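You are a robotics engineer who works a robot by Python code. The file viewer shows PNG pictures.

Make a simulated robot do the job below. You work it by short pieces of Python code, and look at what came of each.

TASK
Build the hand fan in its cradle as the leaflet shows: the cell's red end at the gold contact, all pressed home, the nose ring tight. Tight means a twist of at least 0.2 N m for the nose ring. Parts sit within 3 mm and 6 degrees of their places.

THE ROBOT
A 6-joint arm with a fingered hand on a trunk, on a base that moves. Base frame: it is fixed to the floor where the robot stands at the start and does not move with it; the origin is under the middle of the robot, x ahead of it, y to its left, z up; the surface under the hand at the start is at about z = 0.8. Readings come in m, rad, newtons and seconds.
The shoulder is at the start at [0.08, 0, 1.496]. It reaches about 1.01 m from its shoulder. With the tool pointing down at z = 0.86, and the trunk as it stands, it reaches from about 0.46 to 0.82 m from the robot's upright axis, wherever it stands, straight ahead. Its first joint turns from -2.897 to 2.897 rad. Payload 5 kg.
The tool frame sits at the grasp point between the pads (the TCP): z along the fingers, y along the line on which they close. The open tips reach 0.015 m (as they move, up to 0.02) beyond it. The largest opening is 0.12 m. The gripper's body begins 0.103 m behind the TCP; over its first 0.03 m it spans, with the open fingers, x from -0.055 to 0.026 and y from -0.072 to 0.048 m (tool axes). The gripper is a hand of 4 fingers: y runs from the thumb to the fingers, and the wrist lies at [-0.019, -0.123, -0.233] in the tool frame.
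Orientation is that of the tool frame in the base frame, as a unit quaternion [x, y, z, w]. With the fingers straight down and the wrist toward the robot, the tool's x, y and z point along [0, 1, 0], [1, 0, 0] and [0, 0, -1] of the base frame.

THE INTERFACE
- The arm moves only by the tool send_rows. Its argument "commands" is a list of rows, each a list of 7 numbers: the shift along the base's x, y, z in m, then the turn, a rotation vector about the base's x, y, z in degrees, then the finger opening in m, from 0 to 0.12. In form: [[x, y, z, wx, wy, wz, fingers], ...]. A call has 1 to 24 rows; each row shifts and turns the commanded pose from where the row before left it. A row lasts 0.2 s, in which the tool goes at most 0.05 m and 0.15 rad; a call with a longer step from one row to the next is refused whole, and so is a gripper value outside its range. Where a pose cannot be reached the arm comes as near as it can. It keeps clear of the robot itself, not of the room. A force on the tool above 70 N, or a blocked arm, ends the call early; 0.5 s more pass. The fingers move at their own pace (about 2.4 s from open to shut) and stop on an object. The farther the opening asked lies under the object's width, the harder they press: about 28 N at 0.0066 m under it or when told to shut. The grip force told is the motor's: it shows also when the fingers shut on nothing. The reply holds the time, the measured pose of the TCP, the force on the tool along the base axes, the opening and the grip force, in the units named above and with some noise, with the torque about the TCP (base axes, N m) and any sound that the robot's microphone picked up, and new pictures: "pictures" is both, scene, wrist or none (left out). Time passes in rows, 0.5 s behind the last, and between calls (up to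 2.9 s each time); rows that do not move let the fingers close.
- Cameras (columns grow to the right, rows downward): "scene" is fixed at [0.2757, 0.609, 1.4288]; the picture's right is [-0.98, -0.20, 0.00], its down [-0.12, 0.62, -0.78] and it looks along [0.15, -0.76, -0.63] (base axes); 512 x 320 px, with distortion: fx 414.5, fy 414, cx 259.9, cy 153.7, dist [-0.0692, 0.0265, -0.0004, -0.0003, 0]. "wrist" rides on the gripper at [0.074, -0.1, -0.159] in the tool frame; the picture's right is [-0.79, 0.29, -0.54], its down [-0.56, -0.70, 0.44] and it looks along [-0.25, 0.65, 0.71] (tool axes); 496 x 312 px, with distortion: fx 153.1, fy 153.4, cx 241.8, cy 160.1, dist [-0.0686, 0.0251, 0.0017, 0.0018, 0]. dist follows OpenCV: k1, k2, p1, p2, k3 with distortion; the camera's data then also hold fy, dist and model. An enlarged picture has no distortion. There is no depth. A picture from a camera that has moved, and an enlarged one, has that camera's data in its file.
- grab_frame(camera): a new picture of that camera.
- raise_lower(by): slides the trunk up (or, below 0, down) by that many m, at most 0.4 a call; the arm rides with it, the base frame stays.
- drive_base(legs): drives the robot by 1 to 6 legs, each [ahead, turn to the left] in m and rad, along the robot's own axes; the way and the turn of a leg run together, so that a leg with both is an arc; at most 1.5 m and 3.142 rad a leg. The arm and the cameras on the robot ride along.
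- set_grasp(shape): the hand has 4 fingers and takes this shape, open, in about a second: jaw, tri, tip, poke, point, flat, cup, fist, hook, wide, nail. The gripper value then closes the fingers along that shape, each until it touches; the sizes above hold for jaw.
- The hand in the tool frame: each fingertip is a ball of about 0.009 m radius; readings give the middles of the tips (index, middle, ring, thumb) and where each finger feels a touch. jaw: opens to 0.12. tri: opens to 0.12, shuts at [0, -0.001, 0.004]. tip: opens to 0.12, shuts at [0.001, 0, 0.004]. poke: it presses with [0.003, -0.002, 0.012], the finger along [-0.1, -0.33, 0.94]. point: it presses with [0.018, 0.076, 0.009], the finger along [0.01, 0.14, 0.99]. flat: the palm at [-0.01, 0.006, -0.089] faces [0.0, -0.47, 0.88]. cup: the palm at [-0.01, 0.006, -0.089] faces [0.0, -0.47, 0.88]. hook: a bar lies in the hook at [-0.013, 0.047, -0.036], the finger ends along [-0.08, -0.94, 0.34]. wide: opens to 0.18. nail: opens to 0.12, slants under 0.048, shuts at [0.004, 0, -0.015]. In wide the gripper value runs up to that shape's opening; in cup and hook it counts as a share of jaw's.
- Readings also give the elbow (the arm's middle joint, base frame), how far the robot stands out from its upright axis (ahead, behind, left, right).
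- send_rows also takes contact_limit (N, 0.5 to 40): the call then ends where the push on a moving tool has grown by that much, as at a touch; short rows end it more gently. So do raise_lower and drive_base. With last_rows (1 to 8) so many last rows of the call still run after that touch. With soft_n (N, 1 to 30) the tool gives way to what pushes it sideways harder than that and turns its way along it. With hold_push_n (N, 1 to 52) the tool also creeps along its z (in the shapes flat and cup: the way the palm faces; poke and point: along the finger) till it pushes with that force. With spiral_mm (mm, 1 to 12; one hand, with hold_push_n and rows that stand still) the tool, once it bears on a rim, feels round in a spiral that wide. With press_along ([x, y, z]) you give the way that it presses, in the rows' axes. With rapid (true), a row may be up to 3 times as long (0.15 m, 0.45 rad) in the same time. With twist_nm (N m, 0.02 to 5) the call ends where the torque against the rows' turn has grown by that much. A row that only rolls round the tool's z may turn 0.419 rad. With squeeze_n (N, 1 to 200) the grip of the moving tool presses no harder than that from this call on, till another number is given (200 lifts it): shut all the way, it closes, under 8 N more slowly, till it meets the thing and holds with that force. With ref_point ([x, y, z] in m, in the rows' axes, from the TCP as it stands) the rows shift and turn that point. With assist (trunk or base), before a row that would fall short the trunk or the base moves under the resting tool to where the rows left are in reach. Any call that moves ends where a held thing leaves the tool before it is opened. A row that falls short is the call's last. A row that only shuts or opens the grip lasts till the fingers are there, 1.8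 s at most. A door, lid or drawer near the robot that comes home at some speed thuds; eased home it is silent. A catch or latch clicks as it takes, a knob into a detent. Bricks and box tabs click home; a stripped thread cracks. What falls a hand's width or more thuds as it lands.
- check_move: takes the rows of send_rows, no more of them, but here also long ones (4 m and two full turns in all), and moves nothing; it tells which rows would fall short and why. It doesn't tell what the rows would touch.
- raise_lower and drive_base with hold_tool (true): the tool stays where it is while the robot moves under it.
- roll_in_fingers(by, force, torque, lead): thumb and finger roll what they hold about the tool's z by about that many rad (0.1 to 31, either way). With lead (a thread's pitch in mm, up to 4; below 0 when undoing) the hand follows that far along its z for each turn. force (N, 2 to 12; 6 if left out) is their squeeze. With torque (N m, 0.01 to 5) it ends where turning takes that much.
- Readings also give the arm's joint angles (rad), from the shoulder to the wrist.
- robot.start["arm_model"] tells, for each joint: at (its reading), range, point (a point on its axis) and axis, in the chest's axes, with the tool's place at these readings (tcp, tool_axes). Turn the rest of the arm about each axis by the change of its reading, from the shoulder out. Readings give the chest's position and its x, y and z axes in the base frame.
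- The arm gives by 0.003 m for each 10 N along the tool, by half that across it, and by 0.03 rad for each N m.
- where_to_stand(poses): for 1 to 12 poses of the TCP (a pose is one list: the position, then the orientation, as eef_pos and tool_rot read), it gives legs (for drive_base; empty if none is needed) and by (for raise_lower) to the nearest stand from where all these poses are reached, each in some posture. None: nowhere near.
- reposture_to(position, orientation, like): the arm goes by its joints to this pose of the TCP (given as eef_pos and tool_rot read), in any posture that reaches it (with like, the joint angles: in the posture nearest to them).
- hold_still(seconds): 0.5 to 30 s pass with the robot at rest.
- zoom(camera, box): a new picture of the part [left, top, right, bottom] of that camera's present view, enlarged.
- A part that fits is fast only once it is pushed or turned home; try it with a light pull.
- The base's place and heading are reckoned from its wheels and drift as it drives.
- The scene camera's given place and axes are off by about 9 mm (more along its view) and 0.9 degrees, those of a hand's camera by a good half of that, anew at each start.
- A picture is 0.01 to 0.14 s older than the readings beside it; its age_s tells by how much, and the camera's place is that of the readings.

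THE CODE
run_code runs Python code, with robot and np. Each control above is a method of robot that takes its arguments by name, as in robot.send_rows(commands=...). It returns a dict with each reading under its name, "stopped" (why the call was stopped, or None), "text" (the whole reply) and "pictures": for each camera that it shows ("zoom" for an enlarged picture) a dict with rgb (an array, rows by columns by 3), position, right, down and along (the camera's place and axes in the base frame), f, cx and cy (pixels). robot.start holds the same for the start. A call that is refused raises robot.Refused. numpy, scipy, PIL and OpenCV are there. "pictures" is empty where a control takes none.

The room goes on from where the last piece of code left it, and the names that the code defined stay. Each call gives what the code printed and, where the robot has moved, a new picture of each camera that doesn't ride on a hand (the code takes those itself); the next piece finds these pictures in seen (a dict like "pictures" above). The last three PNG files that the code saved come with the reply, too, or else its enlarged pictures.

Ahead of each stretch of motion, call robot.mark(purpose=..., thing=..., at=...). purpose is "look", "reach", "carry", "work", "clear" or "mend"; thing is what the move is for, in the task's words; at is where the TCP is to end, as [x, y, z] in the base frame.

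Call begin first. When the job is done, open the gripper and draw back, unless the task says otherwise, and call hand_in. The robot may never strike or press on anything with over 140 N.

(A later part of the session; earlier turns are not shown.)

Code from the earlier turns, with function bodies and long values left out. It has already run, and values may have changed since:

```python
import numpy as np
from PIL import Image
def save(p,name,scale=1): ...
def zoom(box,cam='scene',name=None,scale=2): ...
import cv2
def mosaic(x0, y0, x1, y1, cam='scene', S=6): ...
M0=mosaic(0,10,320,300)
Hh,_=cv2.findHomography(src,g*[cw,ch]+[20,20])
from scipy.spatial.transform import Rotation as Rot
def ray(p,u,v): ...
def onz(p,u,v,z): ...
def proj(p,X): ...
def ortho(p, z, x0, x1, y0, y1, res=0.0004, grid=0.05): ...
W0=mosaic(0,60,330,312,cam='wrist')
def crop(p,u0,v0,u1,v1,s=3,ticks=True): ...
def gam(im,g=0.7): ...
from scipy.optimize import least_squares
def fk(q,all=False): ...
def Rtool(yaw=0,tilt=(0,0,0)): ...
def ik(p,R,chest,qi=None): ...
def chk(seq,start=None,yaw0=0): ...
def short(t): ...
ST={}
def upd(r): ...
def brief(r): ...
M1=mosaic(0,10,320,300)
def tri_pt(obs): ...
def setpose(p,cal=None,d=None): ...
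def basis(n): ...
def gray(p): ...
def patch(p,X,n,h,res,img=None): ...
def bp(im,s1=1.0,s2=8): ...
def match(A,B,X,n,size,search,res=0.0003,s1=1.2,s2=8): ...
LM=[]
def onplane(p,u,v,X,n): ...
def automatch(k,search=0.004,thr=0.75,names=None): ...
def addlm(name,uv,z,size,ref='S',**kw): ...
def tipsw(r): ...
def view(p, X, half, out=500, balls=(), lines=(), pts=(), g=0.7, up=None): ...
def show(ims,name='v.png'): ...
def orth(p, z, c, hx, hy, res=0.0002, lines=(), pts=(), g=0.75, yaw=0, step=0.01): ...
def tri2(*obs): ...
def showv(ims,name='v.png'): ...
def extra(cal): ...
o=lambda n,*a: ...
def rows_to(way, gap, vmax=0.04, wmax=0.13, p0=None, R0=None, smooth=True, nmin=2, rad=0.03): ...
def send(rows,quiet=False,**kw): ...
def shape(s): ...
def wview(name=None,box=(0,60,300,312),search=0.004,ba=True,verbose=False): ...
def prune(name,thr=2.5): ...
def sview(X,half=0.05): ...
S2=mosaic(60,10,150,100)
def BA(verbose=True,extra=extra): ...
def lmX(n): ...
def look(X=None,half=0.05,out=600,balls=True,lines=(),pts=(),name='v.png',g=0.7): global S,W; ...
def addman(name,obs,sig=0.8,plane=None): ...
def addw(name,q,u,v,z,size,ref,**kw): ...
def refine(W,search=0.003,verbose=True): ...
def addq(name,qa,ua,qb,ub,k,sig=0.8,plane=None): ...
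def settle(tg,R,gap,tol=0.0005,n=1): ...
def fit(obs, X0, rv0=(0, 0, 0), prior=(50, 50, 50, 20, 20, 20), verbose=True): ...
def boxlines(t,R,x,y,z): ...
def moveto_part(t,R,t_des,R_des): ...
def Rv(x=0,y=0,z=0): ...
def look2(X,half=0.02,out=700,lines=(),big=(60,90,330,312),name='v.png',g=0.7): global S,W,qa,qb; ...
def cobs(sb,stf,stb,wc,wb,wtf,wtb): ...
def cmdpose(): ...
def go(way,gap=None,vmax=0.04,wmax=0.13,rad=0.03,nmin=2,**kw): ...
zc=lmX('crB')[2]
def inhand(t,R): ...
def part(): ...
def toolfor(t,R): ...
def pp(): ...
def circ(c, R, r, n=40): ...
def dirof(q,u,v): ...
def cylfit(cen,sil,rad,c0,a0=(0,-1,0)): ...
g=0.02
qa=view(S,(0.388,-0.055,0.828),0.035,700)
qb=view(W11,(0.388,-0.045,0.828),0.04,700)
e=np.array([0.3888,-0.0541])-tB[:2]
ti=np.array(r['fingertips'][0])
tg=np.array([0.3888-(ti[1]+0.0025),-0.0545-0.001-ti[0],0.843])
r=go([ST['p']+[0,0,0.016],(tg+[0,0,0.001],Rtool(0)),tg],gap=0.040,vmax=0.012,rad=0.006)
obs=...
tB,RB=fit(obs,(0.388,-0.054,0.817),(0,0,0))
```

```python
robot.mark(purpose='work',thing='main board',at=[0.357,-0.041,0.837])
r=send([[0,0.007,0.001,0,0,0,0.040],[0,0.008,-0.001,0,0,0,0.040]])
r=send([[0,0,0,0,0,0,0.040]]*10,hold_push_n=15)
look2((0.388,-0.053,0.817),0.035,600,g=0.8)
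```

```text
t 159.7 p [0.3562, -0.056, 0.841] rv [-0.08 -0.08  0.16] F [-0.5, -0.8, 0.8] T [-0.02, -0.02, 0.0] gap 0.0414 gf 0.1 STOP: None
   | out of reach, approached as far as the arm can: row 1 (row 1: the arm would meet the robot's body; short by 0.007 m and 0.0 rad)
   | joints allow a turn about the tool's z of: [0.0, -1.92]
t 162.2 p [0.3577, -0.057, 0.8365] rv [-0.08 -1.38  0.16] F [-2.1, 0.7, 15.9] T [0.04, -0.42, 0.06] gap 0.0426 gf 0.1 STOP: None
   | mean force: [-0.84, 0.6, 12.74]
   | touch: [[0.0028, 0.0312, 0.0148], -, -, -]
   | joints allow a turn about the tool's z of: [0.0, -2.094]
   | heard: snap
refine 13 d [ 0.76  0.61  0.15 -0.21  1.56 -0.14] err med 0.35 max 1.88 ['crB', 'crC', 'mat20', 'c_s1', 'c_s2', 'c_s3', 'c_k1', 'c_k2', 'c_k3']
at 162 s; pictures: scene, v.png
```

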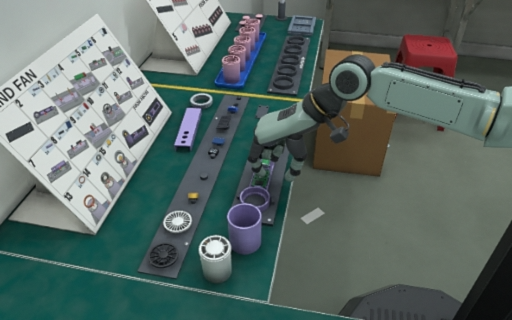

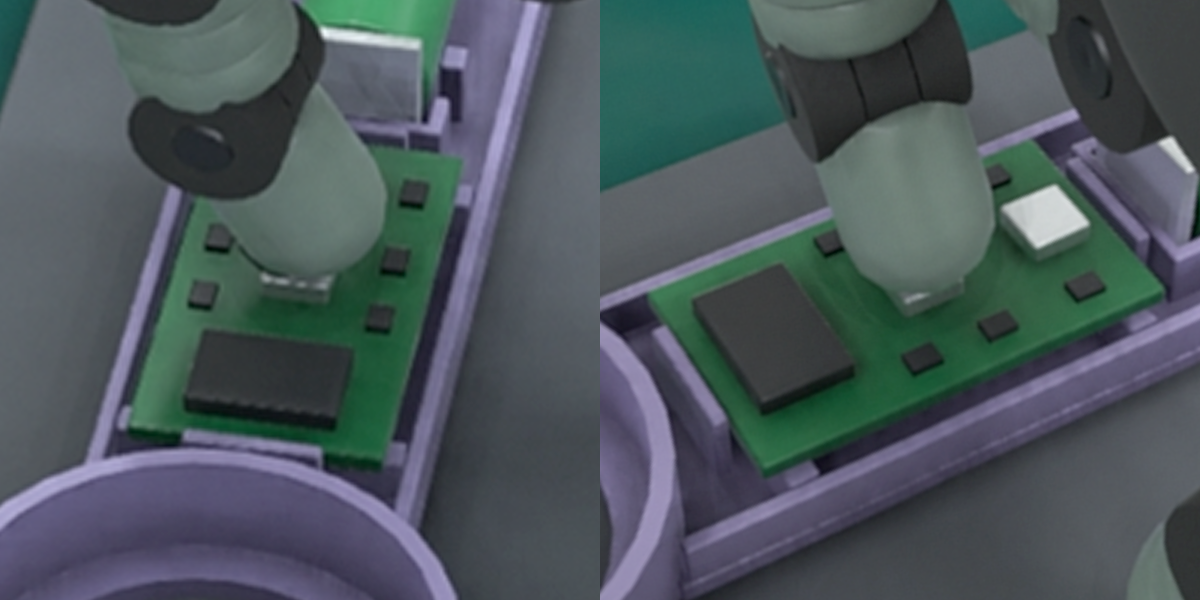

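```python
obs=[(qa,130,421,(15,26,0)),(qa,383,457,(-15,26,0)),(qa,462,158,(-15,-26,0)),(qb,49,294,(15,26,0)),(qb,163,468,(-15,26,0)),(qb,432,141,(15,-26,0)),(qb,563,291,(-15,-26,0))]
tB,RB=fit(obs,(0.388,-0.054,0.817),(0,0,0))
robot.mark(purpose='reach',thing='charging board',at=[0.514,-0.312,0.86])
r=go([ST['p']+[0.012,0,0.035],((0.50,-0.29,0.872),Rtool(0)),(0.513,-0.308,0.860)],gap=0.040,rad=0.02)
W12=wview('W12',box=(0,60,330,312),search=0.003)
S=sview((0.515,-0.308,0.812),0.04)
qa=view(S,(0.515,-0.31,0.812),0.024,700); qb=view(W12,(0.515,-0.31,0.812),0.024,700); show([qa,qb])
L=cv2.warpPerspective(M1['rgb'],Hh,(3640,2320),flags=cv2.INTER_CUBIC)
Image.fromarray(np.hstack([cv2.resize(L[1130:1380,330:600],None,fx=2,fy=2),cv2.resize(L[350:600,2800:3020],None,fx=2,fy=2),cv2.resize(L[0:250,2780:3020],None,fx=2,fy=2)])).save('l.png')
```

```text
fit [ 0.3882 -0.0541  0.8177] rv [-0.07  0.97 -0.39] sd [0.1  0.11 0.15 0.2  0.33 0.15] res mm [-0.36  0.41  0.14 -0.01  0.48  0.05  0.16 -0.34  0.28 -0.09 -0.49 -0.07  0.19  0.01]
t 164.9 p [0.5126, -0.308, 0.8586] rv [0.24 0.08 0.16] F [0.2, 0.0, -0.3] T [-0.02, -0.03, 0.0] gap 0.0411 gf 0.2 STOP: None
   | joints allow a turn about the tool's z of: [2.269, -0.873]
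W12 matches 10 d [ 0.06  0.06  0.75  0.47 -1.35  0.69] he [ 5.96 -0.47  5.72  9.16  4.27 -0.75  2.  ]
at 165 s; pictures: scene, v.png, l.png
```

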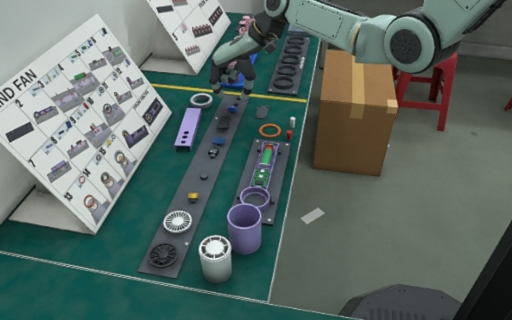

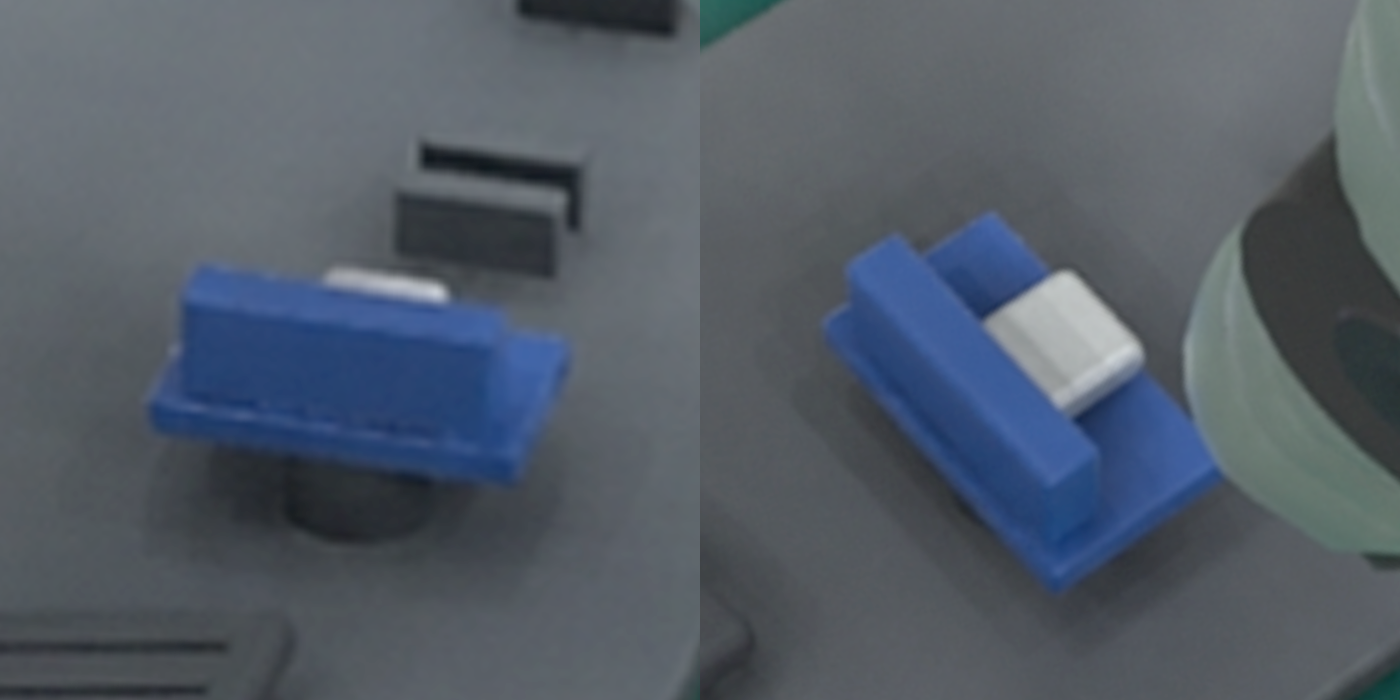

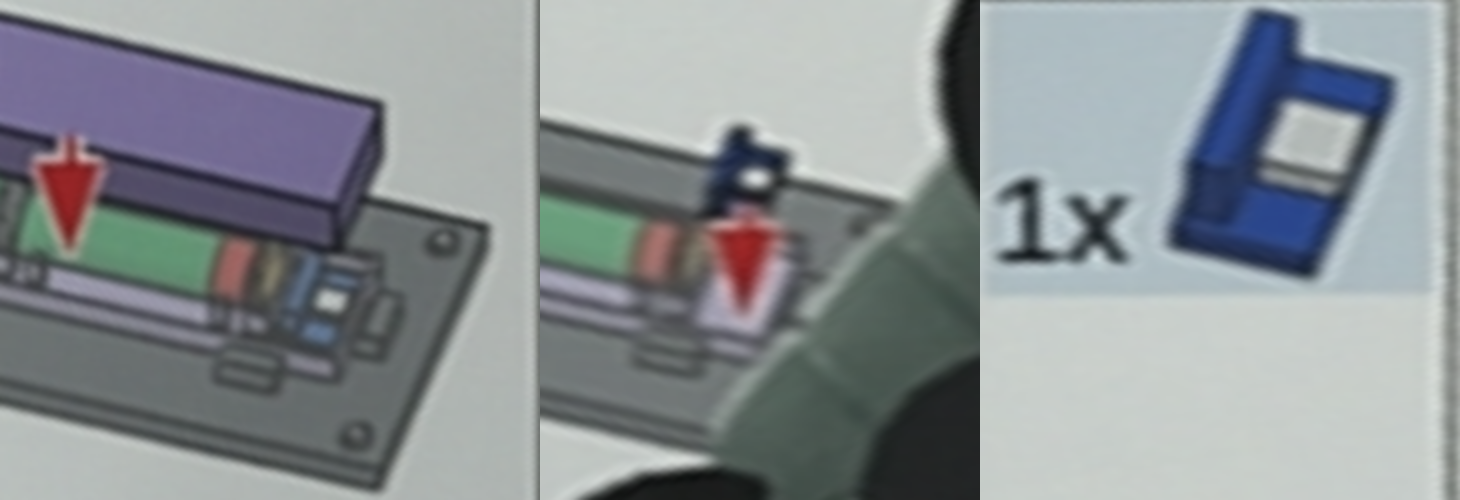

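```python
Pb={n:tri2((qa,*a),(qb,*b)) for n,a,b in [('finFF',(183,298),(147,265)),('finFB',(199,266),(198,234)),('finNF',(489,342),(349,487)),('finNB',(505,310),(398,456)),('bFF',(150,400),(124,320)),('bNF',(517,458),(358,577)),('bNB',(570,342),(518,467)),('botNF',(517,484),(357,592)),('usbF',(330,269),(368,269)),('usbN',(444,286),(443,352))]}
for k,v in Pb.items(): print(k,v)
ex=Pb['bFF'][0]-Pb['bNF'][0]; ey=Pb['bNF'][0]-Pb['bNB'][0]; print(np.linalg.norm(ex),np.linalg.norm(ey))
ex/=np.linalg.norm(ex); ey-=ex*(ex@ey); ey/=np.linalg.norm(ey); RU=np.array([ex,ey,np.cross(ex,ey)]).T; tU=(Pb['bFF'][0]+Pb['bNB'][0])/2
print(tU,np.degrees(Rot.from_matrix(RU).as_rotvec()))
for k,v in Pb.items(): print(k,RU.T@(v[0]-tU)*1000)
SC4=sview((0.388,-0.11,0.82),0.085)
oa=orth(SC4,zc+0.0085,(0.388,-0.15),0.025,0.045,0.0001); show([oa],'o.png')
```

```text
finFF (array([ 0.524 , -0.2999,  0.821 ]), np.float64(0.04))
finFB (array([ 0.524 , -0.3041,  0.8209]), np.float64(0.02))
finNF (array([ 0.5023, -0.2998,  0.8212]), np.float64(0.14))
finNB (array([ 0.5022, -0.3037,  0.8213]), np.float64(0.2))
bFF (array([ 0.5261, -0.2989,  0.8129]), np.float64(0.02))
bNF (array([ 0.5003, -0.2991,  0.8127]), np.float64(0.06))
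bNB (array([ 0.5   , -0.3124,  0.8138]), np.float64(0.07))
botNF (array([ 0.5003, -0.2991,  0.8106]), np.float64(0.11))
usbF (array([ 0.5174, -0.3134,  0.8161]), np.float64(0.02))
usbN (array([ 0.5091, -0.3132,  0.8162]), np.float64(0.16))
0.025778341423642305 0.013255663109709041
[ 0.513  -0.3057  0.8133] [-4.6453 -0.5451  0.4255]
finFF [11.0909  5.0323  8.0012]
finFB [11.0968  0.8225  7.5661]
finNF [-10.5998   5.2282   8.3613]
finNB [-10.756    1.3702   8.2009]
bFF [13.0917  6.6247  0.    ]
bNF [-12.6866   6.6247   0.    ]
bNB [-13.0917  -6.6247   0.    ]
botNF [-12.6891   6.8294  -2.06  ]
usbF [ 4.3134 -7.9769  2.0497]
usbN [-3.9832 -7.6979  2.2479]
at 165 s; pictures: o.png
```

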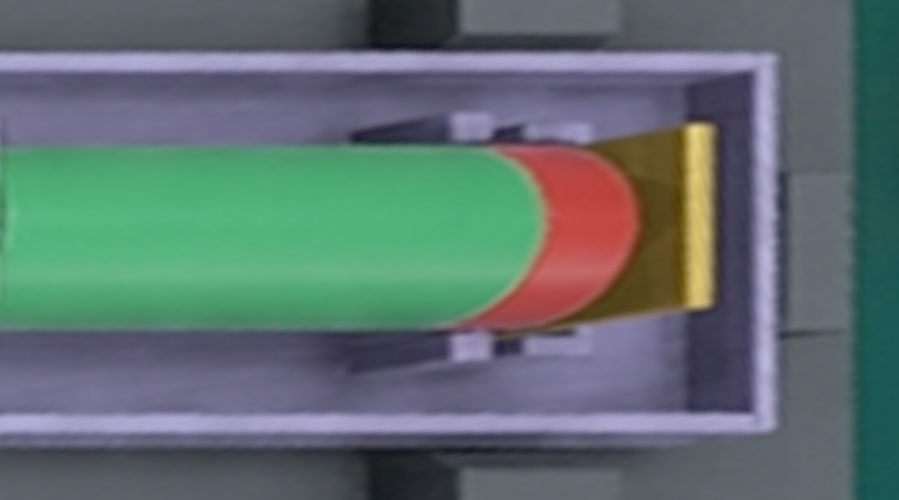

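```python
Lp=np.array([l['X'] for l in LM if l['name'].startswith('L') and len(l['obs'])>=3]); cL=Lp.mean(0); nL=np.linalg.svd(Lp-cL)[2][2]; nL*=np.sign(nL[2]); print(nL,np.abs((Lp-cL)@nL).max())
def leaf3d(a,b):
    uv=cv2.perspectiveTransform(np.array([[[a*600+20,b*760+20]]],float),np.linalg.inv(Hh))[0,0]; return onplane(M0,*uv,cL,nL)
O_=leaf3d(0,0); EA=(leaf3d(6,1.5)-leaf3d(0,1.5))/6; EB=(leaf3d(3,3)-leaf3d(3,0))/3; print(np.linalg.norm(EA),np.linalg.norm(EB),EA@EB/np.linalg.norm(EA)/np.linalg.norm(EB))
ea=EA/np.linalg.norm(EA); eb=EB-ea*(EB@ea); eb/=np.linalg.norm(eb)
def panel(p,a,b,w,h,res=0.00006,g=0.8):
    o=O_+a*EA+b*EB; Pn=o+(np.arange(int(w/res))*res)[None,:,None]*ea+(np.arange(int(h/res))*res)[:,None,None]*eb
    uv=proj(p,Pn).astype(np.float32); return gam(cv2.remap(p['rgb'],uv[...,0],uv[...,1],cv2.INTER_CUBIC),g)
setpose(M1)
showv([np.hstack([panel(M0,0,1.4,0.07,0.038,0.00009),panel(W0,0,1.4,0.07,0.038,0.00009)]),np.hstack([panel(M1,4,0.38,0.07,0.038,0.00009),panel(M0,4,0.38,0.07,0.038,0.00009)])],'l.png')
```

```text
[-0.8666 -0.0048  0.499 ] 0.00020923674691815362
0.06693705059267713 0.08674227341469282 0.005806906686624613
at 165 s; pictures: l.png
```

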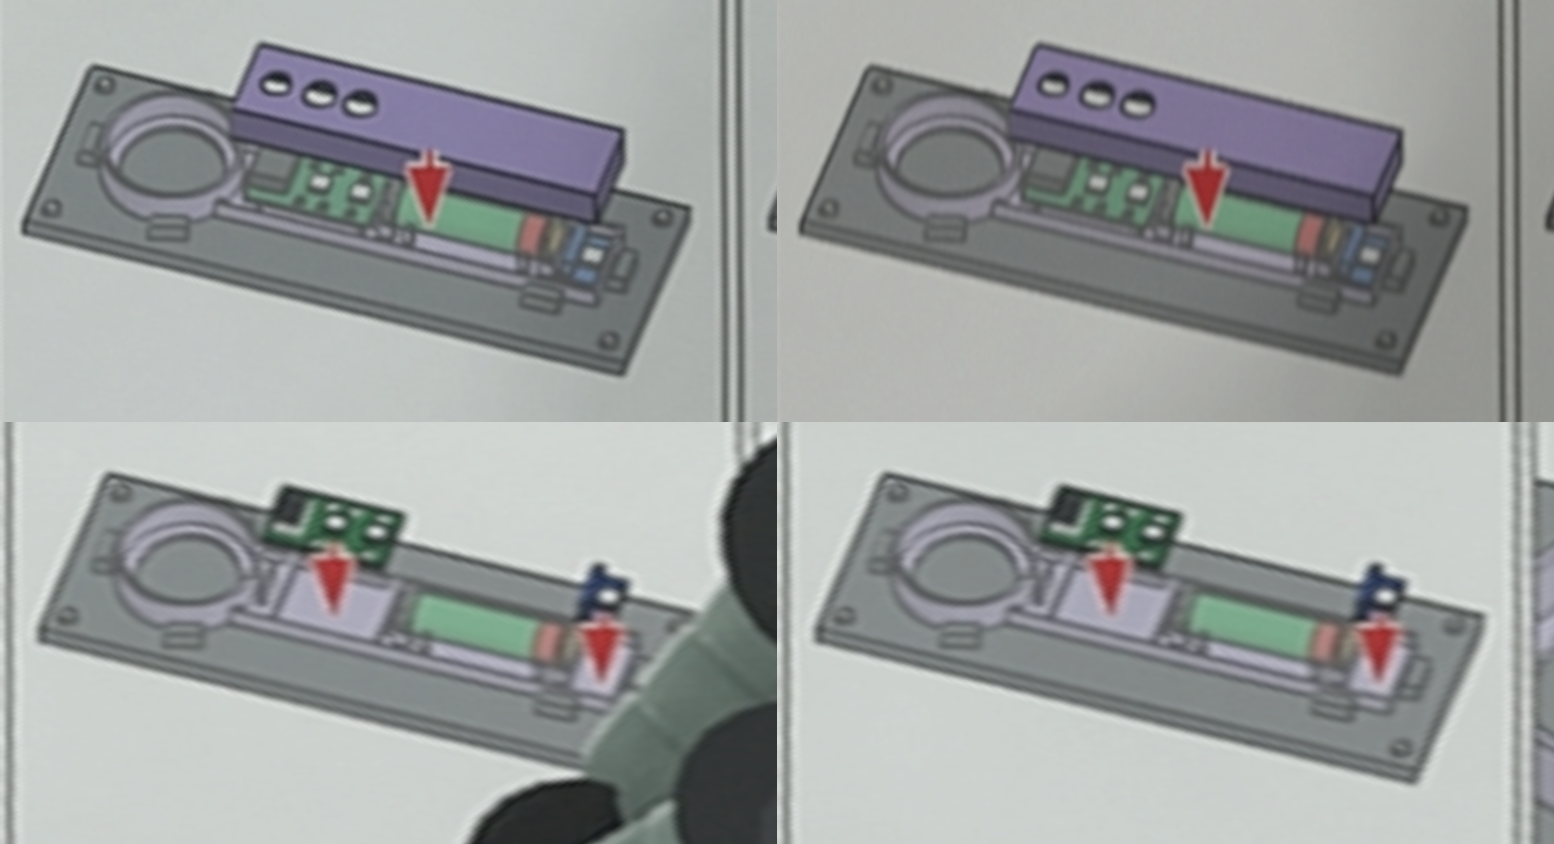

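```python
print((lmX('sF')+lmX('sN'))/2)
tg=np.array([0.5131-0.0006,-0.3019-0.0023,0.8243])
robot.mark(purpose='reach',thing='charging board',at=[float(x) for x in tg])
r=go([(tg+[0,0,0.018],Rtool(0.3)),tg+[0,0,0.0005]],gap=0.038,vmax=0.012,rad=0.008)
e=tg-ST['p']; print(e); g=0.012
r=send([[float(x) for x in np.r_[e*0.6,0,0,0,0.031]]]); print(tg-ST['p'])
if np.abs(tg-ST['p']).max()<0.0013:
    r=send([[0,0,0,0,0,0,0.026],[0,0,0,0,0,0,g],[0,0,0,0,0,0,g],[0,0,0,0,0,0,g]],squeeze_n=5)
    robot.mark(purpose='carry',thing='charging board',at=[0.388,-0.168,0.84])
    r=send([[0,0,0.003,0,0,0,g],[0,0,0.005,0,0,0,g],[0,0,0.007,0,0,0,g]])
qs=look(ST['p']-[0,0.0,0.008],0.03,500,balls=False)
```

```text
[ 0.5131 -0.3414  0.8213]
t 165.9 p [0.5132, -0.3047, 0.8259] rv [0.16 0.   0.16] F [-0.2, 0.1, -0.6] T [0.02, 0.0, -0.01] gap 0.0391 gf 0.1 STOP: None
   | joints allow a turn about the tool's z of: [2.094, -0.698]
[-0.0007  0.0005 -0.0016]
t 166.6 p [0.5133, -0.3056, 0.8259] rv [ 0.08 -0.08  0.16] F [-0.1, -0.2, -1.3] T [-0.04, 0.0, -0.01] gap 0.0336 gf 0.1 STOP: None
   | joints allow a turn about the tool's z of: [2.094, -0.698]
[-0.0008  0.0014 -0.0016]
at 167 s; pictures: scene, v.png
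```

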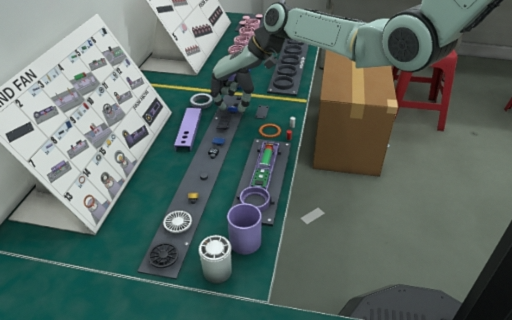

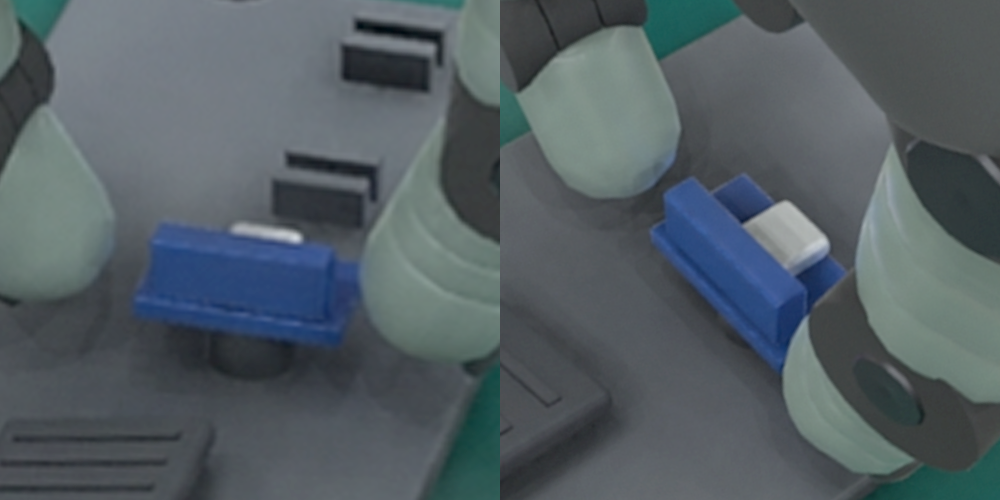

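```python
r=send([[-0.0005,0.001,-0.0012,0,0,0,0.028],[0,0,0,0,0,0,0.026],[0,0,0,0,0,0,g],[0,0,0,0,0,0,g],[0,0,0,0,0,0,g]],squeeze_n=5)
robot.mark(purpose='carry',thing='charging board',at=[0.388,-0.168,0.84])
r=send([[0,0,0.003,0,0,0,g],[0,0,0.005,0,0,0,g],[0,0,0.007,0,0,0,g]])
if not r['stopped'] and 'touch' in r['text']:
    r=go([ST['p']+[0,0,0.025],((0.395,-0.175,0.866),Rtool(0)),(0.3883,-0.1695,0.846)],gap=g,vmax=0.03,rad=0.015)
    W13=wview('W13',box=(0,60,330,312),search=0.003)
    S=sview((0.388,-0.168,0.825),0.04)
    qa=view(S,(0.388,-0.168,0.830),0.026,700); qb=view(W13,(0.388,-0.165,0.83),0.03,700); show([qa,qb])
else: qs=look(ST['p']-[0,0.0,0.015],0.03,500,balls=False)
```

```text
t 168.5 p [0.5127, -0.3035, 0.8247] rv [ 0.08 -0.08  0.16] F [0.2, -0.2, 0.3] T [0.01, 0.0, 0.01] gap 0.0217 gf 5.1 STOP: None
   | mean force: [-0.16, 0.27, 0.14]
   | touch: [[0.0006, 0.0137, 0.006], -, -, [-0.0005, -0.0113, 0.0048]]
   | joints allow a turn about the tool's z of: [2.094, -0.698]
t 169.5 p [0.5131, -0.3032, 0.8387] rv [ 0.08 -0.08  0.08] F [0.1, -0.2, 0.0] T [-0.04, 0.0, -0.02] gap 0.0217 gf 4.1 STOP: None
   | touch: [[0.0013, 0.0131, 0.0054], -, -, [0.0001, -0.0114, 0.0049]]
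   | joints allow a turn about the tool's z of: [2.094, -0.698]
t 171.9 p [0.3879, -0.1699, 0.8473] rv [-0.16  0.32  0.  ] F [0.4, -0.3, 0.1] T [0.01, 0.01, 0.02] gap 0.0217 gf 4.2 STOP: None
   | touch: [[0.0011, 0.0135, 0.0057], -, -, [-0.0002, -0.0107, 0.0054]]
   | joints allow a turn about the tool's z of: [2.443, -1.92]
W13 matches 24 d [-0.09 -0.01  0.13  1.29  0.89  1.95] he [ 5.99 -0.5   5.72  9.17  4.32 -0.95  1.93]
at 172 s; pictures: scene, v.png
```

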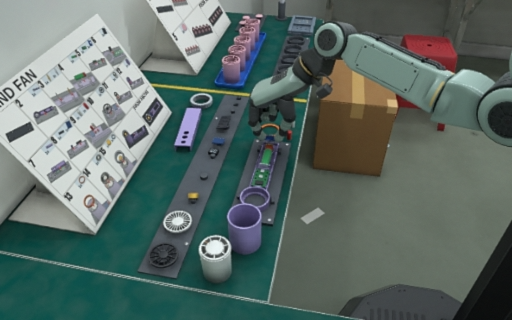

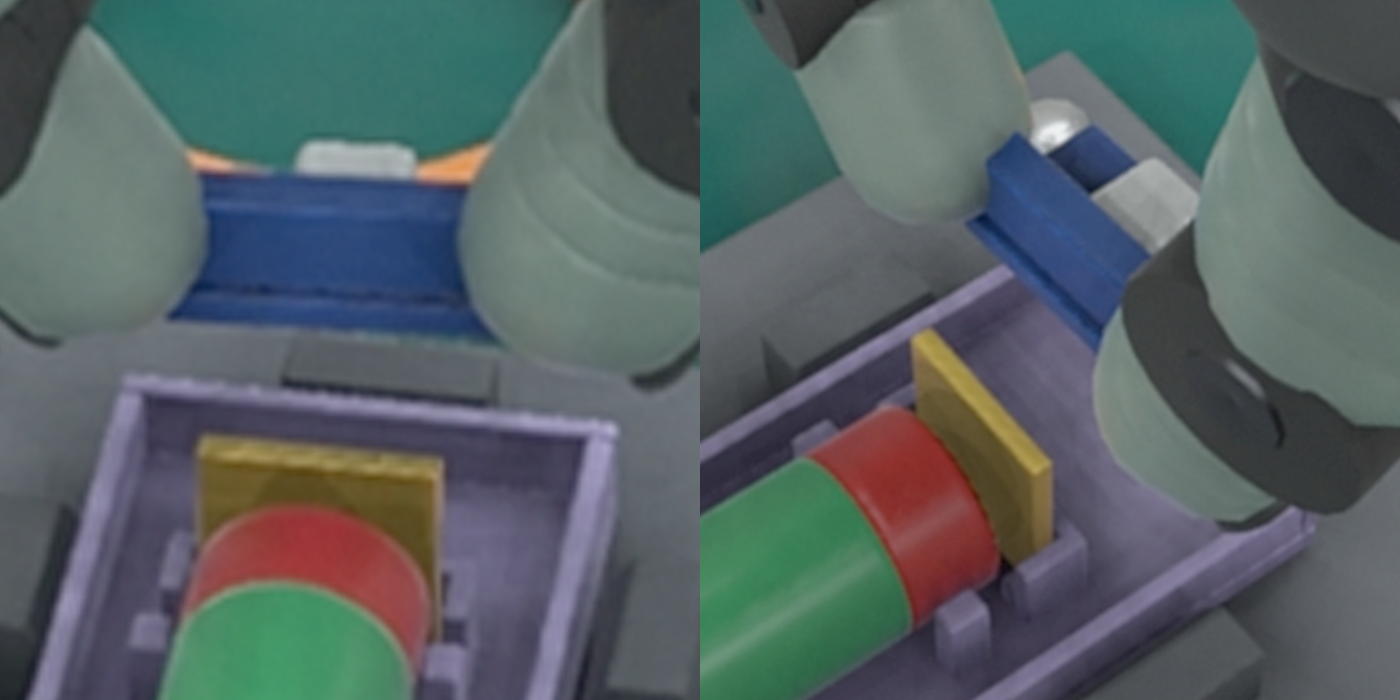

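```python
FT=10.4
obs=[(qa,210,206,(11,6.1,FT),(-11,6.1,FT)),(qa,462,217,(11,6.1,FT),(-11,6.1,FT)),(qa,205,176,(11,2.1,FT),(-11,2.1,FT)),(qa,468,186,(11,2.1,FT),(-11,2.1,FT)),(qa,172,321,(13,7,0),(-13,7,0)),(qa,490,337,(13,7,0),(-13,7,0)),(qa,357,144,(0,-7.5,5.5)),
(qb,287,162,(11,6.1,FT),(-11,6.1,FT)),(qb,317,132,(11,2.1,FT),(-11,2.1,FT)),(qb,450,258,(11,2.1,FT),(-11,2.1,FT)),(qb,267,220,(13,7,2.2)),(qb,395,125,(13,-7,2.2)),(qb,457,158,(4.3,-7.5,5.5))]
tU,RU=fit(obs,(0.388,-0.17,0.832)); inhand(tU,RU)
def circfit(pts,c0,r0,axis=(0,1,0),fitr=True,fitn=False):
    n0=np.array(axis,float); b1=np.cross(n0,[0.31,0.2,0.9]); b1/=np.linalg.norm(b1); b2=np.cross(n0,b1)
    if abs(n0[2])>0.9: b1,b2=np.array([1.,0,0]),np.array([0,1.,0])
    def f(x):
        c=np.array(c0)+x[:3]*1e-3; n=n0+0.01*(x[4]*b1+x[5]*b2); n/=np.linalg.norm(n); out=[]
        for q,u,v in pts:
            d=dirof(q,u,v); X=q['position']+d*((c-q['position'])@n)/(d@n); out.append(np.linalg.norm(X-c)*1e3-r0-x[3])
        return np.r_[np.array(out)/0.15,x[3]/(2 if fitr else 0.001),x[4:6]/(30 if fitn else 0.001),x[:3]/50]
    s=least_squares(f,np.zeros(6)); x=s.x; sd=np.sqrt(np.diag(np.linalg.inv(s.jac.T@s.jac))); n=n0+0.01*(x[4]*b1+x[5]*b2); n/=np.linalg.norm(n)
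    print('circ',(np.array(c0)+x[:3]*1e-3).round(4),'r %.2f'%(r0+x[3]),'n',n.round(3),'sd',sd.round(2),'rms %.2f'%(np.sqrt(np.mean(s.fun[:len(pts)]**2))*0.15)); return np.array(c0)+x[:3]*1e-3,r0+x[3],n
circfit([(qa,298,582),(qa,230,591),(qa,185,620),(qa,370,603),(qa,412,650),(qb,105,460),(qb,140,483),(qb,175,525),(qb,201,572),(qb,212,620)],(0.389,-0.145,0.818),9)
print('gold near top front',tri2((qa,443,477),(qb,334,472)),'post near top',tri2((qa,449,654),(qb,262,605)))
oa=orth(S,zc+0.0085,(0.388,-0.165),0.025,0.025,0.0001); ob=orth(W13,zc+0.0085,(0.388,-0.165),0.025,0.025,0.0001); show([oa,ob],'o.png')
```

```text
fit [ 0.3888 -0.1739  0.8332] rv [-4.27  2.61  1.94] sd [0.12 0.16 0.16 0.49 0.76 0.72] res mm [ 0.29  0.23 -0.14 -0.1   0.07 -0.14  0.28  0.1   0.22  0.13 -0.24  0.17 -0.66 -0.23  0.31  0.09 -0.12]
circ [ 0.388  -0.144   0.8184] r 8.79 n [-0.  1.  0.] sd [0.09 0.05 0.17 0.11 0.   0.  ] rms 0.29
gold near top front (array([ 0.3796, -0.1571,  0.8279]), np.float64(0.36)) post near top (array([ 0.3775, -0.1478,  0.8186]), np.float64(0.19))
at 172 s; pictures: o.png
```

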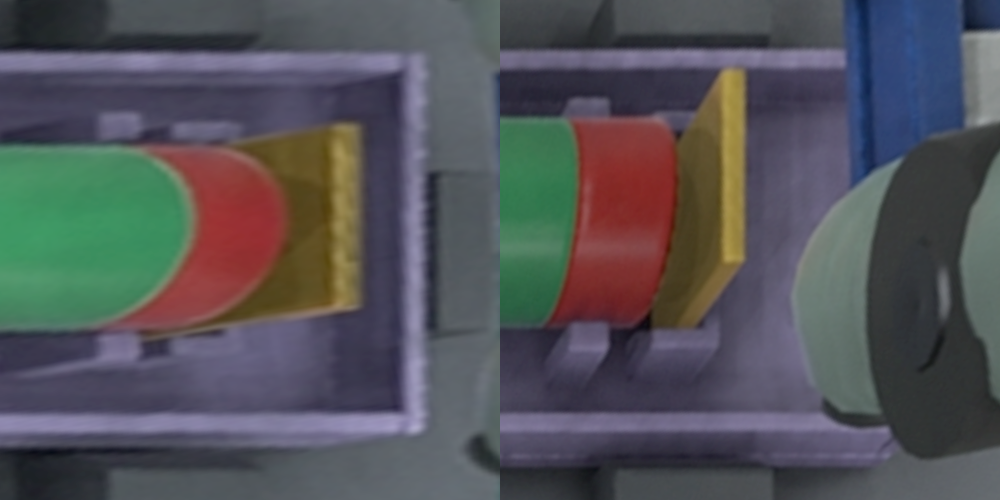

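```python
des=np.array([0.3888,-0.1706,0.8225])
p,R=toolfor(des,Rv(0,0.8,0)); print(p)
robot.mark(purpose='carry',thing='charging board',at=[float(p[0]),float(p[1]),0.832])
r=go([(p+[0,0,0.004],R),p],gap=g,nmin=4,rad=0.002); t=pp(); e=des-t
r=send([[float(e[0]*0.7),float(e[1]*0.7),-0.001,0,0,0,g]]+[[0,0,-0.0012,0,0,0,g]]*6,contact_limit=2); pp()
look2((0.388,-0.168,0.82),0.026,600,g=0.7)
```

```text
[ 0.3876 -0.1676  0.8368]
t 173.0 p [0.3867, -0.1672, 0.8357] rv [ 4.13 -1.7  -1.7 ] F [0.2, -0.6, 0.1] T [-0.02, 0.03, 0.01] gap 0.0217 gf 5.2 STOP: None
   | touch: [[0.0011, 0.0125, 0.0062], -, -, [0.0, -0.0106, 0.0047]]
   | joints allow a turn about the tool's z of: [2.618, -2.269]
part [ 0.388  -0.1702  0.8214] [0.03 0.57 0.25]
t 174.8 p [0.3863, -0.1678, 0.8311] rv [ 4.13 -1.7  -1.7 ] F [0.8, 0.8, -0.8] T [0.03, 0.0, 0.01] gap 0.0215 gf 4.8 STOP: stopped in row 7: the force on the tool changed by as much as was asked; the commanded pose now lies on the row's line, as far along as the tool got
   | touch: [[0.0026, 0.013, 0.0056], -, -, [0.0013, -0.0104, 0.0062]]
   | joints allow a turn about the tool's z of: [2.618, -2.443]
   | stopped in row 7: the force on the tool changed by as much as was asked; the commanded pose now lies on the row's line, as far along as the tool got
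part [ 0.3876 -0.1708  0.8168] [0.03 0.57 0.25]
refine 9 d [ 0.69 -0.1  -0.07 -0.15  1.19  0.7 ] err med 0.24 max 1.87 ['d88', 'stripD', 'crA', 'crB', 'mat7', 'c_s3', 'c_k3']
at 175 s; pictures: scene, v.png
```

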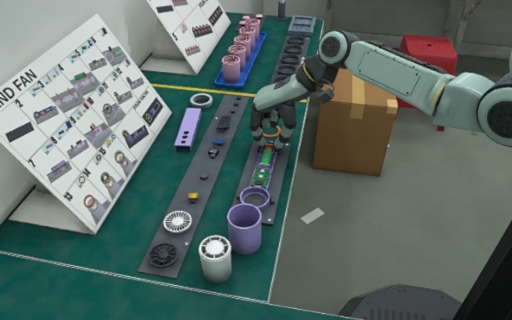

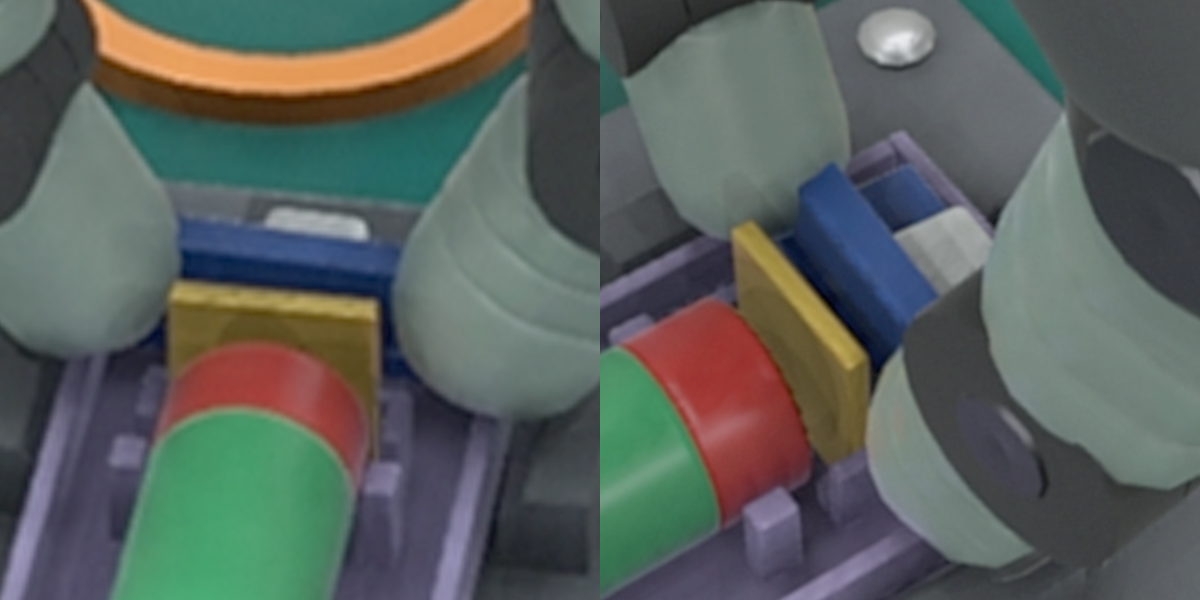

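```python
r=send([[0,0,0.0003,0,0,0,0.031],[0,0,0,0,0,0,0.031],[0,0,0,0,0,0,0.031]]); ti=np.array(r['fingertips'][0])
tg=np.array([0.3888-(ti[1]+0.0025),-0.1725-0.001-ti[0],0.847])
robot.mark(purpose='work',thing='charging board',at=[float(tg[0]),float(tg[1]),0.834])
r=go([ST['p']+[0,0,0.018],(tg+[0,0,0.001],Rtool(0)),tg],gap=0.031,vmax=0.012,rad=0.006)
look2((0.388,-0.168,0.817),0.026,700,g=0.7)
```

```text
t 176.6 p [0.3862, -0.1678, 0.8311] rv [ 4.13 -1.7  -1.7 ] F [-1.2, -1.7, 0.8] T [-0.03, -0.02, -0.05] gap 0.0297 gf 0.1 STOP: None
   | mean force: [-0.04, 0.21, 0.45]
   | touch: [-, -, -, [-0.0014, -0.0277, 0.0146]]
   | joints allow a turn about the tool's z of: [2.618, -2.269]
t 178.3 p [0.3639, -0.1732, 0.8475] rv [-0.08  0.08 -0.32] F [0.1, 0.3, 0.0] T [0.01, 0.01, -0.02] gap 0.0309 gf 0.1 STOP: None
   | joints allow a turn about the tool's z of: [2.443, -1.745]
refine 2 d [-0.17 -1.17 -0.36 -0.12  1.15 -0.5 ] err med 0.23 max 0.28 ['d88']
at 178 s; pictures: scene, v.png
```

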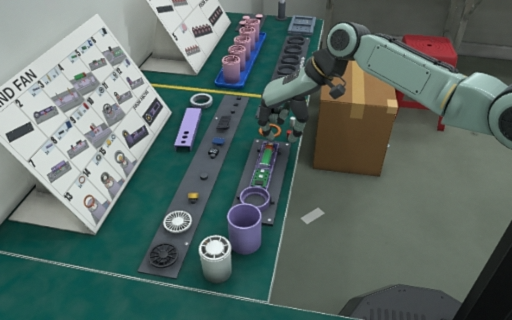

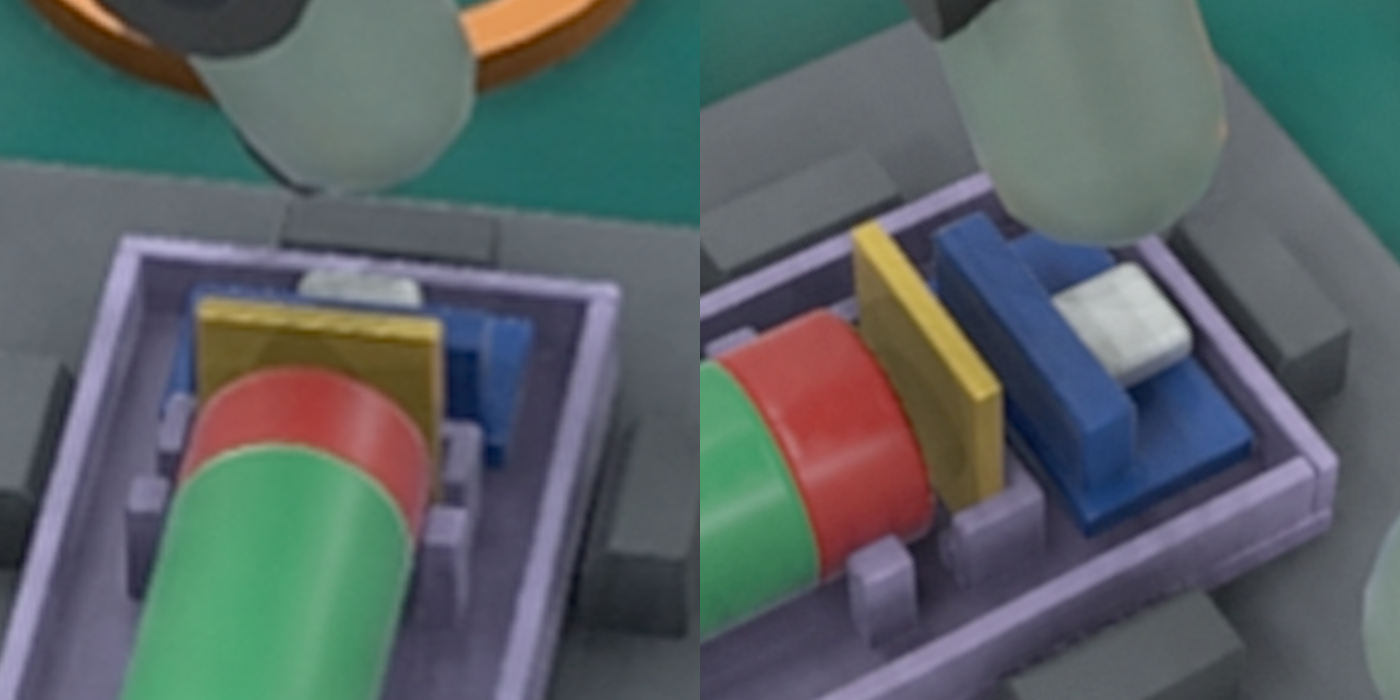

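```python
obs=[(qb,553,432,(-13,-7,2.2)),(qb,388,520,(-13,7,2.2)),(qb,388,435,(-11,6.1,FT)),(qb,434,405,(-11,2.1,FT)),(qb,235,232,(11,6.1,FT)),(qb,278,211,(11,2.1,FT)),(qa,531,321,(-13,-7,2.2)),(qa,503,445,(-13,7,2.2)),(qa,492,318,(-11,2.1,FT)),(qa,197,287,(11,2.1,FT))]
tU,RU=fit(obs,(0.388,-0.17,0.81)); print('end corner',tri2((qa,619,288),(qb,638,458)),'gold',tri2((qa,443,338),(qb,278,402)))
r=send([[0,0.001,-0.005,0,0,0,0.031],[0,0.001,-0.005,0,0,0,0.031]])
r=send([[0,0,0,0,0,0,0.031]]*10,hold_push_n=15)
look2((0.388,-0.168,0.817),0.026,700,g=0.7)
```

```text
fit [ 0.3888 -0.1714  0.8107] rv [-3.2  -0.42  0.26] sd [0.09 0.14 0.13 0.63 0.45 0.35] res mm [ 0.1   0.26  0.43  0.12 -0.14 -0.11 -0.03  0.24 -0.23 -0.08 -0.01 -0.21  0.08  0.06  0.12 -0.   -0.28 -0.14 -0.13 -0.07]
end corner (array([ 0.3699, -0.1817,  0.8147]), np.float64(0.16)) gold (array([ 0.3793, -0.157 ,  0.8278]), np.float64(0.02))
t 179.2 p [0.3644, -0.1723, 0.8384] rv [-0.08  0.08 -0.32] F [0.2, 0.9, 1.5] T [0.03, -0.05, 0.0] gap 0.031 gf 0.1 STOP: None
   | touch: [[0.0033, 0.0267, 0.0164], -, -, -]
   | joints allow a turn about the tool's z of: [2.443, -1.92]
t 181.5 p [0.3654, -0.1726, 0.8369] rv [ 0.08 -0.89 -0.32] F [-1.8, 1.9, 15.2] T [0.09, -0.35, 0.02] gap 0.0322 gf 0.1 STOP: None
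   | mean force: [-0.14, 1.32, 13.08]
   | touch: [[0.0035, 0.0264, 0.015], -, -, -]
   | joints allow a turn about the tool's z of: [2.618, -2.094]
   | heard: snap
refine 3 d [-0.45  0.24 -0.61 -0.32  0.56  1.03] err med 0.14 max 1.43 ['d88', 'mat14']
at 182 s; pictures: scene, v.png
```

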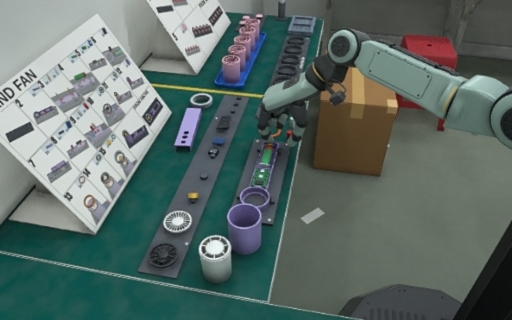

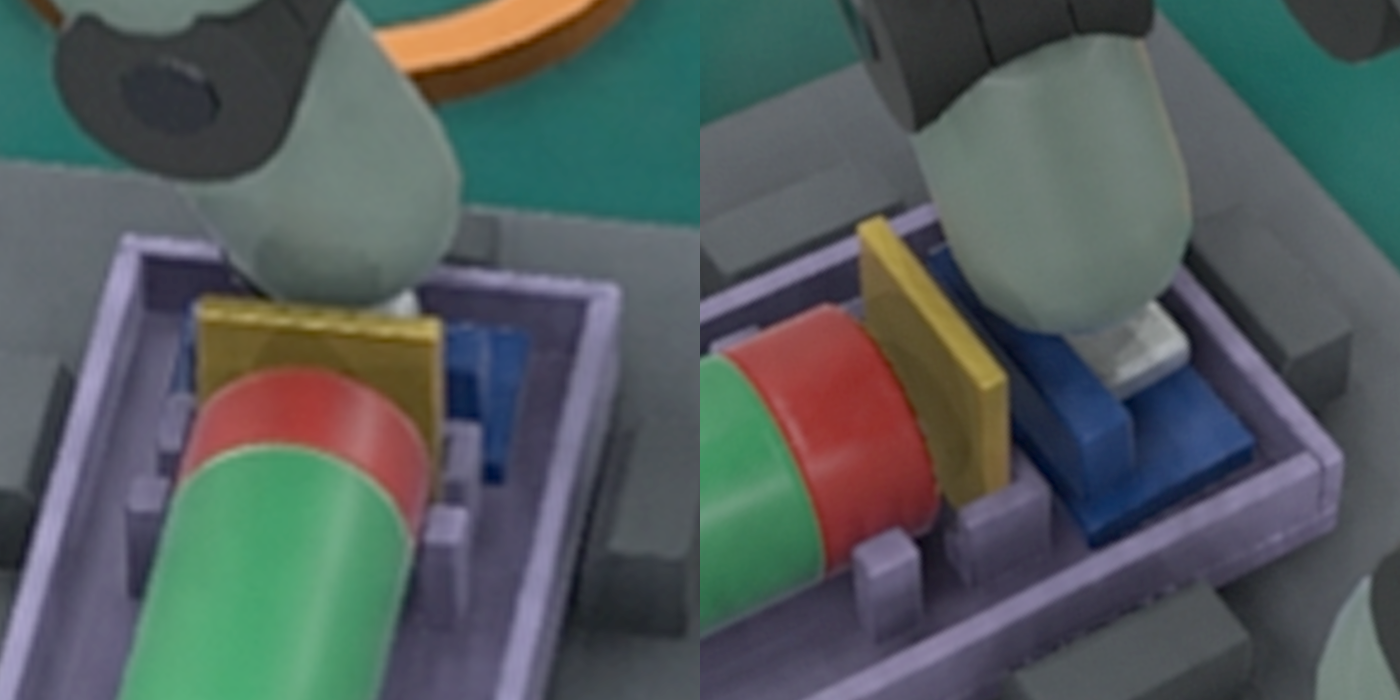

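```python
robot.mark(purpose='reach',thing='display',at=[0.517,-0.137,0.845])
r=go([ST['p']+[0.005,0,0.035],((0.49,-0.14,0.872),Rtool(-8))],gap=0.031,rad=0.02)
shape('nail')
r=go([((0.514,-0.137,0.842),Rtool(-8))],gap=0.028,vmax=0.006)
r=send([[0,0,0,0,0,0,0.028]]); print(r['fingertips'])
W14=wview('W14',box=(0,60,330,312),search=0.003)
S=sview((0.515,-0.135,0.808),0.04)
qa=view(S,(0.516,-0.133,0.806),0.02,700,g=0.55); qb=view(W14,(0.516,-0.133,0.806),0.02,700,g=0.55); show([qa,qb])
```

```text
t 183.5 p [0.4889, -0.1417, 0.8705] rv [-0.08  0.08 -7.7 ] F [-0.2, -0.4, -0.9] T [0.01, 0.0, -0.01] gap 0.0337 gf 0.1 STOP: None
   | joints allow a turn about the tool's z of: [2.793, -2.269]
nail [[0.0, 0.0675, 0.0035], [-0.0108, -0.0041, -0.0551], [-0.0324, -0.0082, -0.0648], [0.0003, -0.0674, 0.0029]] 0.1124 [0.489, -0.1418, 0.8704]
t 186.9 p [0.5136, -0.1342, 0.8424] rv [ 0.    0.16 -7.95] F [0.4, 1.0, 0.3] T [0.01, 0.01, -0.01] gap 0.0319 gf 0.5 STOP: None
   | joints allow a turn about the tool's z of: [2.269, -1.745]
t 187.2 p [0.5137, -0.1342, 0.8424] rv [ 0.    0.16 -7.95] F [-0.1, -0.1, -0.1] T [-0.01, 0.01, 0.02] gap 0.029 gf 0.0 STOP: None
   | mean force: [0.28, 0.11, -0.33]
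   | joints allow a turn about the tool's z of: [2.269, -1.745]
[[0.0044, 0.0214, -0.0153], [-0.0122, -0.0047, -0.0552], [-0.0333, -0.0075, -0.0663], [0.0034, -0.0252, -0.0166]]
W14 matches 22 d [-0.31 -0.08 -0.64 -0.13  0.99  0.33] he [ 5.58 -0.36  5.72  9.05  4.31 -1.03  1.78]
at 187 s; pictures: scene, v.png
```

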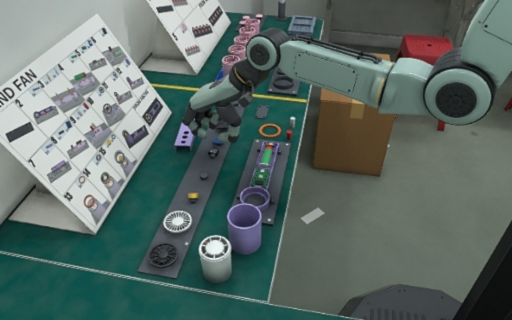

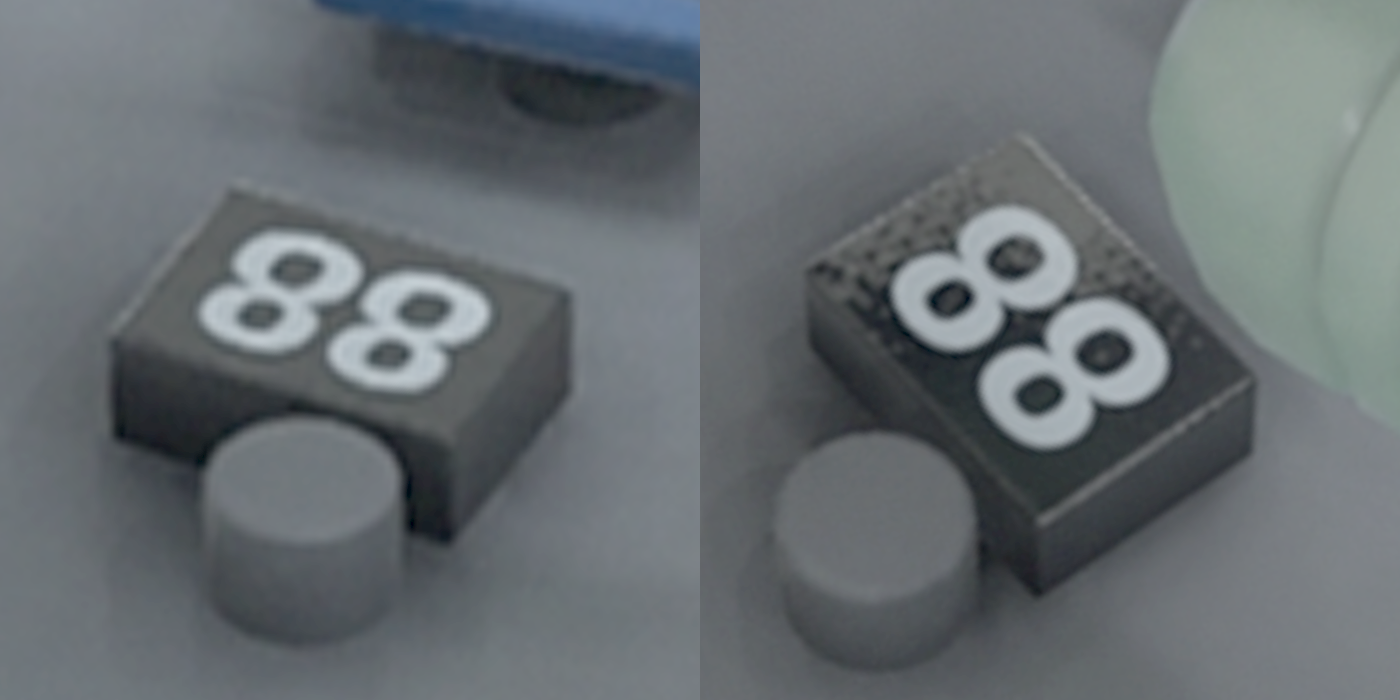

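```python
Pb={n:tri2((qa,*a),(qb,*b)) for n,a,b in [('FF',(111,340),(105,265)),('FB',(237,183),(322,133)),('NF',(452,438),(339,525)),('NB',(572,288),(555,375)),('NFb',(449,541),(341,597)),('peg',(302,479),(176,516))]}
for k,v in Pb.items(): print(k,v)
ex=Pb['FF'][0]-Pb['NF'][0]+Pb['FB'][0]-Pb['NB'][0]; ey=Pb['FF'][0]-Pb['FB'][0]+Pb['NF'][0]-Pb['NB'][0]; print(np.linalg.norm(ex)/2,np.linalg.norm(ey)/2,np.degrees(np.arctan2(ex[1],ex[0])),np.degrees(np.arctan2(-ey[0],ey[1])))
tD=np.mean([Pb[k][0] for k in ['FF','FB','NF','NB']],0); print(tD)
show([panel(M1,5,0.2,0.068,0.065,0.0001)*0+0][:0]+[panel(S2 if setpose(S2) else S2,5,0.2,0.068,0.065,0.0001)],'l.png')
```

```text
FF (array([ 0.528 , -0.1256,  0.8094]), np.float64(0.3))
FB (array([ 0.5257, -0.1406,  0.8101]), np.float64(0.19))
NF (array([ 0.5062, -0.1223,  0.8104]), np.float64(0.05))
NB (array([ 0.5045, -0.1378,  0.8101]), np.float64(0.24))
NFb (array([ 0.5063, -0.1224,  0.8027]), np.float64(0.07))
peg (array([ 0.5132, -0.1167,  0.8098]), np.float64(0.03))
0.0217454563401635 0.01539156069071041 -8.079178873435744 -7.647690155108561
[ 0.5161 -0.1316  0.81  ]
at 187 s; pictures: l.png
```

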